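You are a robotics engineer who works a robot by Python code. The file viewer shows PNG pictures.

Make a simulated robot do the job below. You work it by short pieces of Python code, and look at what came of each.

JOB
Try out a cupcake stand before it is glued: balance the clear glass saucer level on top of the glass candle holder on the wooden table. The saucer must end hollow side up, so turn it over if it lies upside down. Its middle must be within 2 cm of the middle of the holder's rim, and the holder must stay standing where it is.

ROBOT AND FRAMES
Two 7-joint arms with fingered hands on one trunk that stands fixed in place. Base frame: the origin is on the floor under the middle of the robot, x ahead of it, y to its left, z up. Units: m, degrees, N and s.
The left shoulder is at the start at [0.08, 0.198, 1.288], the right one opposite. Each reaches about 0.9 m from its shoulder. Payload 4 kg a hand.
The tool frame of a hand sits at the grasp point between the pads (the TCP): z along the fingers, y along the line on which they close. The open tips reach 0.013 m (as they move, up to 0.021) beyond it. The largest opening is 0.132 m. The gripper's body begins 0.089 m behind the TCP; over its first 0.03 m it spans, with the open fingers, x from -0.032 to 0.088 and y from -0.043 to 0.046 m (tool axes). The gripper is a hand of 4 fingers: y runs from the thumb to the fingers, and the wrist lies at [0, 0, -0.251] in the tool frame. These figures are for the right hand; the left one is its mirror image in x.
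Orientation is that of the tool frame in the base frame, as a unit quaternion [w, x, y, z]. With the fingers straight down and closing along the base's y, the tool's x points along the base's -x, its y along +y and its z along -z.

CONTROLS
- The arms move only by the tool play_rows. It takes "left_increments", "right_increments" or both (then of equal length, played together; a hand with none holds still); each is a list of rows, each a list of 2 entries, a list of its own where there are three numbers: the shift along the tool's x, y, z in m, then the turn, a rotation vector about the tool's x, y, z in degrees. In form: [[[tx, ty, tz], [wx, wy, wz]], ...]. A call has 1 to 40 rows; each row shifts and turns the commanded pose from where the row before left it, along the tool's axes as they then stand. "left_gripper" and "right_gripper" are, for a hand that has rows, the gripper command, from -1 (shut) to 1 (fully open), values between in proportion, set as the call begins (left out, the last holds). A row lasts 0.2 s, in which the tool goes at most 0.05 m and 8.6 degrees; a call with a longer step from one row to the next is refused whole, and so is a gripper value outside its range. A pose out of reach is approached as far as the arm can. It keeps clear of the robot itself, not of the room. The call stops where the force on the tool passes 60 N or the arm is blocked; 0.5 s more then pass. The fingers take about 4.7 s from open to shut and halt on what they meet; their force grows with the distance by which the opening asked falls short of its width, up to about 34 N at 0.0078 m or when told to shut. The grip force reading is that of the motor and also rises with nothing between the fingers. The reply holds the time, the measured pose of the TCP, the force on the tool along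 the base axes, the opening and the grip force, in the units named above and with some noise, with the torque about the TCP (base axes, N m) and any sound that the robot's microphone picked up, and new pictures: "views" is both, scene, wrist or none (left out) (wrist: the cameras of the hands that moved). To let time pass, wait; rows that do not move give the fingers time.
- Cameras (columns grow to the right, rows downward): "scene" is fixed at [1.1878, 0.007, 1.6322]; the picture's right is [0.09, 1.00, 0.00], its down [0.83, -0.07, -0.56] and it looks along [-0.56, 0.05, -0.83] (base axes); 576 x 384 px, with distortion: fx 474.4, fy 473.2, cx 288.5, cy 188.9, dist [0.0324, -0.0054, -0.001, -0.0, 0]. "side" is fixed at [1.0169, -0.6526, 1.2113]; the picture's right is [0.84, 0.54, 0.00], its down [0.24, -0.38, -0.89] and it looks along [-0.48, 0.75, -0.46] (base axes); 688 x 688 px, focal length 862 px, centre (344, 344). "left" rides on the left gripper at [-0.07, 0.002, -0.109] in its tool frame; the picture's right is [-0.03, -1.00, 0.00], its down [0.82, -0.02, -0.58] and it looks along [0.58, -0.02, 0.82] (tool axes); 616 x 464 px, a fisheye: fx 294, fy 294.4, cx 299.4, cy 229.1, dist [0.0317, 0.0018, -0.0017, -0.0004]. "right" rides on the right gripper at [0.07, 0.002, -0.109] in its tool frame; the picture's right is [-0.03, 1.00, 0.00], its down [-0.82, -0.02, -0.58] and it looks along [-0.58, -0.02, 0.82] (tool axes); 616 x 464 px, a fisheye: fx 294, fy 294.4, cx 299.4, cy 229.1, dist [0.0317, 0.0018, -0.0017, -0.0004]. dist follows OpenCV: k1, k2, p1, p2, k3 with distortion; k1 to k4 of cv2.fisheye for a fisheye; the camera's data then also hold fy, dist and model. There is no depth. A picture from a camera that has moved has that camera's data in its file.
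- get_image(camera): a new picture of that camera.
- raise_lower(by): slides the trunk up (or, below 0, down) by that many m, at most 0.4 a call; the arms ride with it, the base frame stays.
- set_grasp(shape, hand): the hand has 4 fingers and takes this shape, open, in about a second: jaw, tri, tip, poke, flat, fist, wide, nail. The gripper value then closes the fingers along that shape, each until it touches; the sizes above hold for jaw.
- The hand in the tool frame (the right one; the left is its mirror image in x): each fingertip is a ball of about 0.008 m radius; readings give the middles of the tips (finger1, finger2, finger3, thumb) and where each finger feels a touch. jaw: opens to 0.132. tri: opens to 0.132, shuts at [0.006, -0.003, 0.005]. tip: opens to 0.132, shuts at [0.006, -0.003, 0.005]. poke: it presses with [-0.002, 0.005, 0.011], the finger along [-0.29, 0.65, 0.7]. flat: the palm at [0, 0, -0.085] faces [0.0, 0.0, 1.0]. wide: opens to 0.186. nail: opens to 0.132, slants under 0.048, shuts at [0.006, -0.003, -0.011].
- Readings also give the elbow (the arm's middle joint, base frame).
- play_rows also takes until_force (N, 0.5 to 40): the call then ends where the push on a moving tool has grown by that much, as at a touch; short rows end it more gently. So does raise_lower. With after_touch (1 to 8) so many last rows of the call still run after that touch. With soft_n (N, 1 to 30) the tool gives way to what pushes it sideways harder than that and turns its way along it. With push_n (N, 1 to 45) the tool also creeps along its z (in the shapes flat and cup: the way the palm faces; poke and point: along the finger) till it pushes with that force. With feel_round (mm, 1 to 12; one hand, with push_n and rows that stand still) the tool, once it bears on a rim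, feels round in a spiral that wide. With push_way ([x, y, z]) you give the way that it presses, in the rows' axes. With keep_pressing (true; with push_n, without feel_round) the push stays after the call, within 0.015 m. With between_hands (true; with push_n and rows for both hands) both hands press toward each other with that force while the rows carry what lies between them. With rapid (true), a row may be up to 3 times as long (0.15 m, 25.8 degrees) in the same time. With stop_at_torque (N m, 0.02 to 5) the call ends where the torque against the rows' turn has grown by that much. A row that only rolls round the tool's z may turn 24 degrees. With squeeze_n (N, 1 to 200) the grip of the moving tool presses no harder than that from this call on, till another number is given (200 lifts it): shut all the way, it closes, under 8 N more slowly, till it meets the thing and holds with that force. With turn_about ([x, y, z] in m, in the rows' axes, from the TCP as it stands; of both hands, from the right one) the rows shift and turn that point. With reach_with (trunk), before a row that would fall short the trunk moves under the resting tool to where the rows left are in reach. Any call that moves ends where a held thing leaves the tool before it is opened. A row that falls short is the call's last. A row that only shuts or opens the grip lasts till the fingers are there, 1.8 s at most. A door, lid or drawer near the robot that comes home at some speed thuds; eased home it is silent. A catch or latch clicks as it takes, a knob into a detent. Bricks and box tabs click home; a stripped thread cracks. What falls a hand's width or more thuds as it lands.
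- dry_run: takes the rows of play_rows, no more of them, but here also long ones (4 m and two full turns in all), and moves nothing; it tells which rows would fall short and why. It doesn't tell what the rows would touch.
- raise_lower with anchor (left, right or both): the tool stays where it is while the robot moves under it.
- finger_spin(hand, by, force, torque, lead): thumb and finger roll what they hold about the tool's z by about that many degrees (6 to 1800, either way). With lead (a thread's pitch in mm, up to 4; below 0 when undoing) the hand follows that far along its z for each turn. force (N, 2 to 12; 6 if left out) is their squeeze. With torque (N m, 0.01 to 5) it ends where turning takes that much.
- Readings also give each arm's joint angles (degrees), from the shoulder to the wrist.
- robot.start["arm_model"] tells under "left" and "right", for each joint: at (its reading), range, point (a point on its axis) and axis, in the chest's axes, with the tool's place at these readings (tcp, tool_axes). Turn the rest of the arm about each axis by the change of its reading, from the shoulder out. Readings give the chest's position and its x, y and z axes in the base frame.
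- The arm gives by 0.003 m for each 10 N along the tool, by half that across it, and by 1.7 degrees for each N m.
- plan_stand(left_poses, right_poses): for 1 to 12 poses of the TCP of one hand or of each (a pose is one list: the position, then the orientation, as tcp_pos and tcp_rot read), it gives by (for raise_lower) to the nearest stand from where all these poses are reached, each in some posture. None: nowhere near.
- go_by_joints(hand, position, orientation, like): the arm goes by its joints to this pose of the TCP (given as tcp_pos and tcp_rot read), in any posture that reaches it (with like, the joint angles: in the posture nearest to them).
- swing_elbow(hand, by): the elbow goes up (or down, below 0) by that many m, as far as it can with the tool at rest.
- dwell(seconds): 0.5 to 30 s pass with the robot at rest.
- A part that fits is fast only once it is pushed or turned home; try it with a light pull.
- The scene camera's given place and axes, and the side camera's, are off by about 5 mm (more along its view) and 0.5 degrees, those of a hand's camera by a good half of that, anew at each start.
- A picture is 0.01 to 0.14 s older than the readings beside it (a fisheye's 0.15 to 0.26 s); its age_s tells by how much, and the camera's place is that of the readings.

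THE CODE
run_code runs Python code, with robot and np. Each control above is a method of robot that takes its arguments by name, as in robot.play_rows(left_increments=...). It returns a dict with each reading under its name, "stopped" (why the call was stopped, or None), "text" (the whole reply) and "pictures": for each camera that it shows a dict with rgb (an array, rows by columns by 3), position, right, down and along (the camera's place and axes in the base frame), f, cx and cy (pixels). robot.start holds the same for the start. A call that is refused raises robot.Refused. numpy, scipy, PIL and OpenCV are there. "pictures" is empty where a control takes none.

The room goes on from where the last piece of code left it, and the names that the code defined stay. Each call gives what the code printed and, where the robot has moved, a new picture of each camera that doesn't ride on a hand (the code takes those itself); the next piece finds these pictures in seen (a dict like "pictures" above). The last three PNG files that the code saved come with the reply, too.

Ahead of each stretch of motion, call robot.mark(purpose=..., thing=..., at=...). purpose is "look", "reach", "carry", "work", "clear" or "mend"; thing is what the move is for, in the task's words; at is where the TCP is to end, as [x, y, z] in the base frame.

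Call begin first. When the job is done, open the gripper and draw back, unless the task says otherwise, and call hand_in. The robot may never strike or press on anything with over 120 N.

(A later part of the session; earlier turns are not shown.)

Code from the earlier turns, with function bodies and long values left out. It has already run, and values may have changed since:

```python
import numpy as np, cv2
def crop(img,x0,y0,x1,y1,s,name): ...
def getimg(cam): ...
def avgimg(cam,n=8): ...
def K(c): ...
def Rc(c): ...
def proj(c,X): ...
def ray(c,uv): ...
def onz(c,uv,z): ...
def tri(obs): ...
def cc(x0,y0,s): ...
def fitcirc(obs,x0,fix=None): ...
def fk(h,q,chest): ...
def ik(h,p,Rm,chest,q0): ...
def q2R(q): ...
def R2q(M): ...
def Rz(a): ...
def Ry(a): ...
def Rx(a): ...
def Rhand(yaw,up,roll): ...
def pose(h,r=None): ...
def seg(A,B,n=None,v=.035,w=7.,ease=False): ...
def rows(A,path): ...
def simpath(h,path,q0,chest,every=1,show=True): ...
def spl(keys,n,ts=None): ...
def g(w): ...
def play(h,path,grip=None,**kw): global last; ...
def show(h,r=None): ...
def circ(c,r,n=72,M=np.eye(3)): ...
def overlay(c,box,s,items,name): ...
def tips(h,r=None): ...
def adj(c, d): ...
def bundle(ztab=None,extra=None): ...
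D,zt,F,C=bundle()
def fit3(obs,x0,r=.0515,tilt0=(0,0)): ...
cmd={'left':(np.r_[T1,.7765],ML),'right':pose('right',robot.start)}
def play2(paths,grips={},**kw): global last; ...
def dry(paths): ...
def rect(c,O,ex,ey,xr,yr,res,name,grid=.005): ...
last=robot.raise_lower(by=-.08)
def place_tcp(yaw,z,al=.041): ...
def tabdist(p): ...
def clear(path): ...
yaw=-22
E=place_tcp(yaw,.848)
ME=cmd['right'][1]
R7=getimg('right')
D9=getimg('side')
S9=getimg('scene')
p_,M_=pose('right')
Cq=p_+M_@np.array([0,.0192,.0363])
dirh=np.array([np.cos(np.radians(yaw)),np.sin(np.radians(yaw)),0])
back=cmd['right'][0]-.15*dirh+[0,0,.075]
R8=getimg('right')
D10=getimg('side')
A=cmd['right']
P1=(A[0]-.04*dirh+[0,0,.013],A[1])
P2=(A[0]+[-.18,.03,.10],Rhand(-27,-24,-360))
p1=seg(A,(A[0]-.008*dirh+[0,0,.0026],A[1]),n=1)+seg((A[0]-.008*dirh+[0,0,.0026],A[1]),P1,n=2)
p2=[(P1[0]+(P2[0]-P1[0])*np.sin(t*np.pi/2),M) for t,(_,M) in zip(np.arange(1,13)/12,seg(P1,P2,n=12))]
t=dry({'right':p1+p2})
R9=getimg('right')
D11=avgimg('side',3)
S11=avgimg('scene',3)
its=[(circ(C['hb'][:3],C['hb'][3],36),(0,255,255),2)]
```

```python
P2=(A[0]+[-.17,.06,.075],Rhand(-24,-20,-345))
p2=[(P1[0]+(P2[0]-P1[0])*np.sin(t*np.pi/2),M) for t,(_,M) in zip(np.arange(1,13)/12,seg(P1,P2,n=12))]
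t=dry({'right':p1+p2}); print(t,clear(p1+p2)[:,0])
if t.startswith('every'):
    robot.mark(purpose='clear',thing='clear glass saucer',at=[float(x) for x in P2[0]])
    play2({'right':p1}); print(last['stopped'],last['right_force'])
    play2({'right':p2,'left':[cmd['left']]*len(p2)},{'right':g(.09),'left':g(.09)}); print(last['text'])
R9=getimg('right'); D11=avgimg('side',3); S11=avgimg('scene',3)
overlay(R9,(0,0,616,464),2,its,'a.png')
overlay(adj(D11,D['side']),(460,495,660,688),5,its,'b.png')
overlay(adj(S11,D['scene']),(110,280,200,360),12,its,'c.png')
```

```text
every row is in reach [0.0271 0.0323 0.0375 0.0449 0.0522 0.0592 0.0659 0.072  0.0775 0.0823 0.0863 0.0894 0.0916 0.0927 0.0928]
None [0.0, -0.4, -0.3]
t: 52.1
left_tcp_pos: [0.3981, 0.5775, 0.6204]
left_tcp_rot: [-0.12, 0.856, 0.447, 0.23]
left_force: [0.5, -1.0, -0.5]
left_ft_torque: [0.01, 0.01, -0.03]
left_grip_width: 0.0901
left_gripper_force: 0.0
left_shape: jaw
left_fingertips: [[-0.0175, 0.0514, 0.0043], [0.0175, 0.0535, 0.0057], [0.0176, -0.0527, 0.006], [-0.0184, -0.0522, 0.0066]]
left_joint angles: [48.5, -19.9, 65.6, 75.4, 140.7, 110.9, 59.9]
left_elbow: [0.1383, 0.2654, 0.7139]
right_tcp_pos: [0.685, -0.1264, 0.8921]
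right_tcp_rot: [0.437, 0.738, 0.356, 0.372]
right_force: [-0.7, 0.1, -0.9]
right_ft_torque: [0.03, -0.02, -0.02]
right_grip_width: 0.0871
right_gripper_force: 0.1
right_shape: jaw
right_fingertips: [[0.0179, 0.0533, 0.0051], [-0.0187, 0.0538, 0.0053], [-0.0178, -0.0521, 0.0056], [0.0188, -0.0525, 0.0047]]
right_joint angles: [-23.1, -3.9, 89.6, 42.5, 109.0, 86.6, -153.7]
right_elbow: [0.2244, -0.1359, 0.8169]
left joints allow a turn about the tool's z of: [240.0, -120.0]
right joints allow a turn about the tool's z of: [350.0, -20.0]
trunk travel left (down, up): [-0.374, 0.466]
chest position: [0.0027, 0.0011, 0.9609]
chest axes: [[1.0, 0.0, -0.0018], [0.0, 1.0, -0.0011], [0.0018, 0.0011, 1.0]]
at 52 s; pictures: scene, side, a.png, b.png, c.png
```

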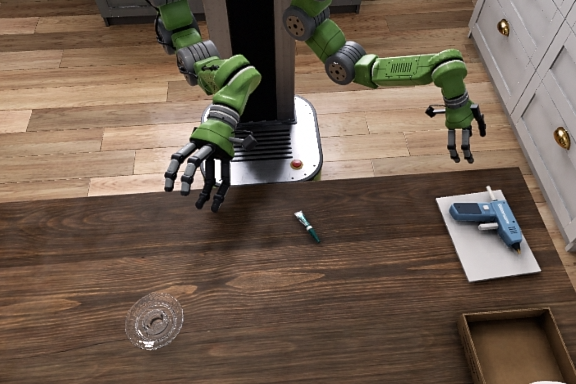

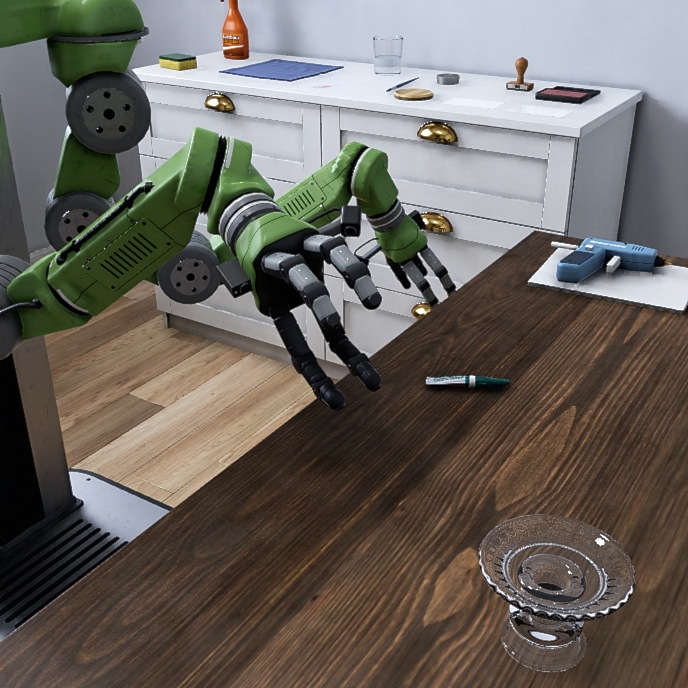

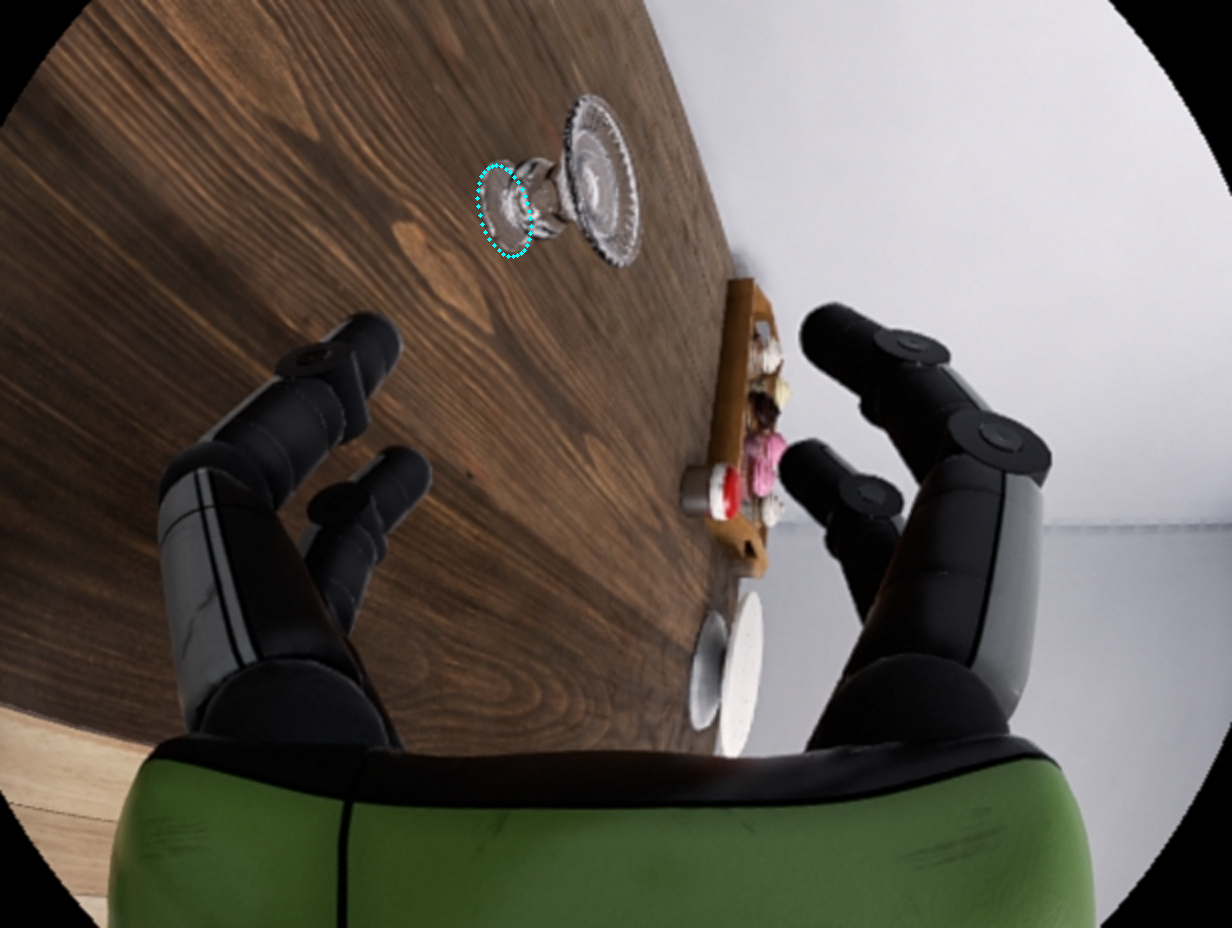

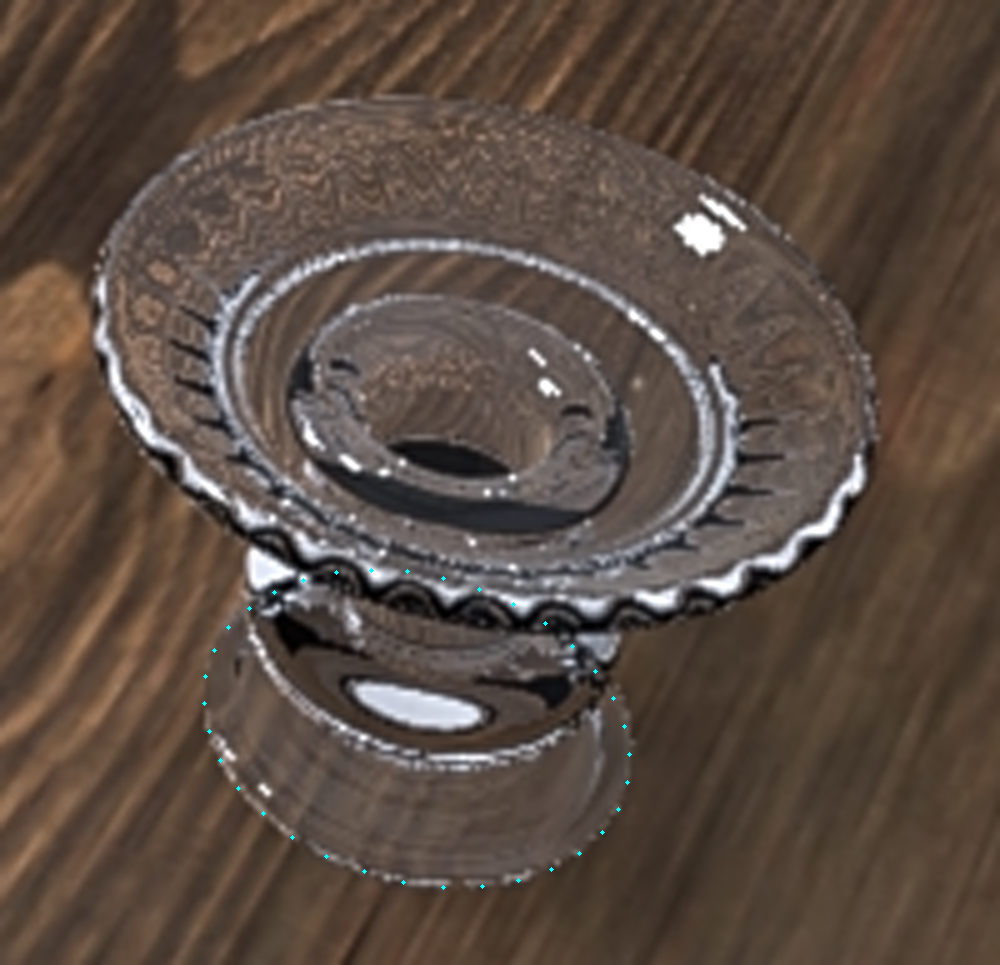

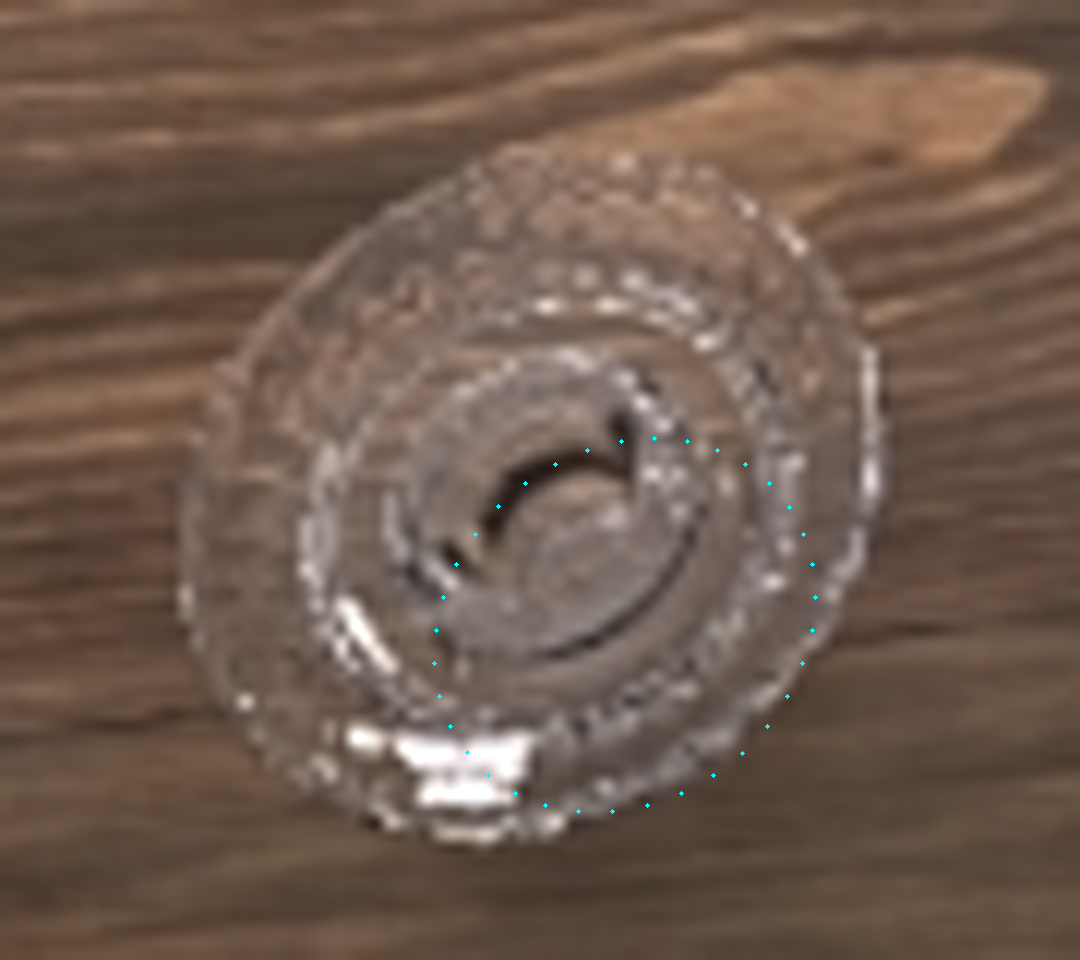

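```python
k=cc(460,495,5); rd=np.array([k(*p) for p in [(92,300),(120,215),(190,150),(290,108),(400,95),(530,110),(650,155),(770,225),(840,305),(877,400),(862,490),(810,560),(710,617),(560,637),(410,618),(260,555),(165,475),(110,390)]])
k=cc(110,280,12); rs=np.array([k(*p) for p in [(177,560),(205,410),(290,290),(400,200),(520,152),(650,152),(760,200),(850,305),(886,440),(862,580),(780,700),(660,795),(480,846),(360,815),(250,735),(190,640)]])
c_,tl,e_=fit3([(adj(D11,D['side']),rd),(adj(S11,D['scene']),rs)],Cq,r=.051)
print(c_,tl,e_,'offset',np.linalg.norm(c_[:2]-C['ht'][:2]))
```

```text
[ 0.8943 -0.2009  0.8185] [1.0951 1.1343] 0.0003816399063261588 offset 0.001753889421998126
at 52 s; pictures: none, as the robot has not moved
```

Request:
hand_in()

```text
Handed in.
```

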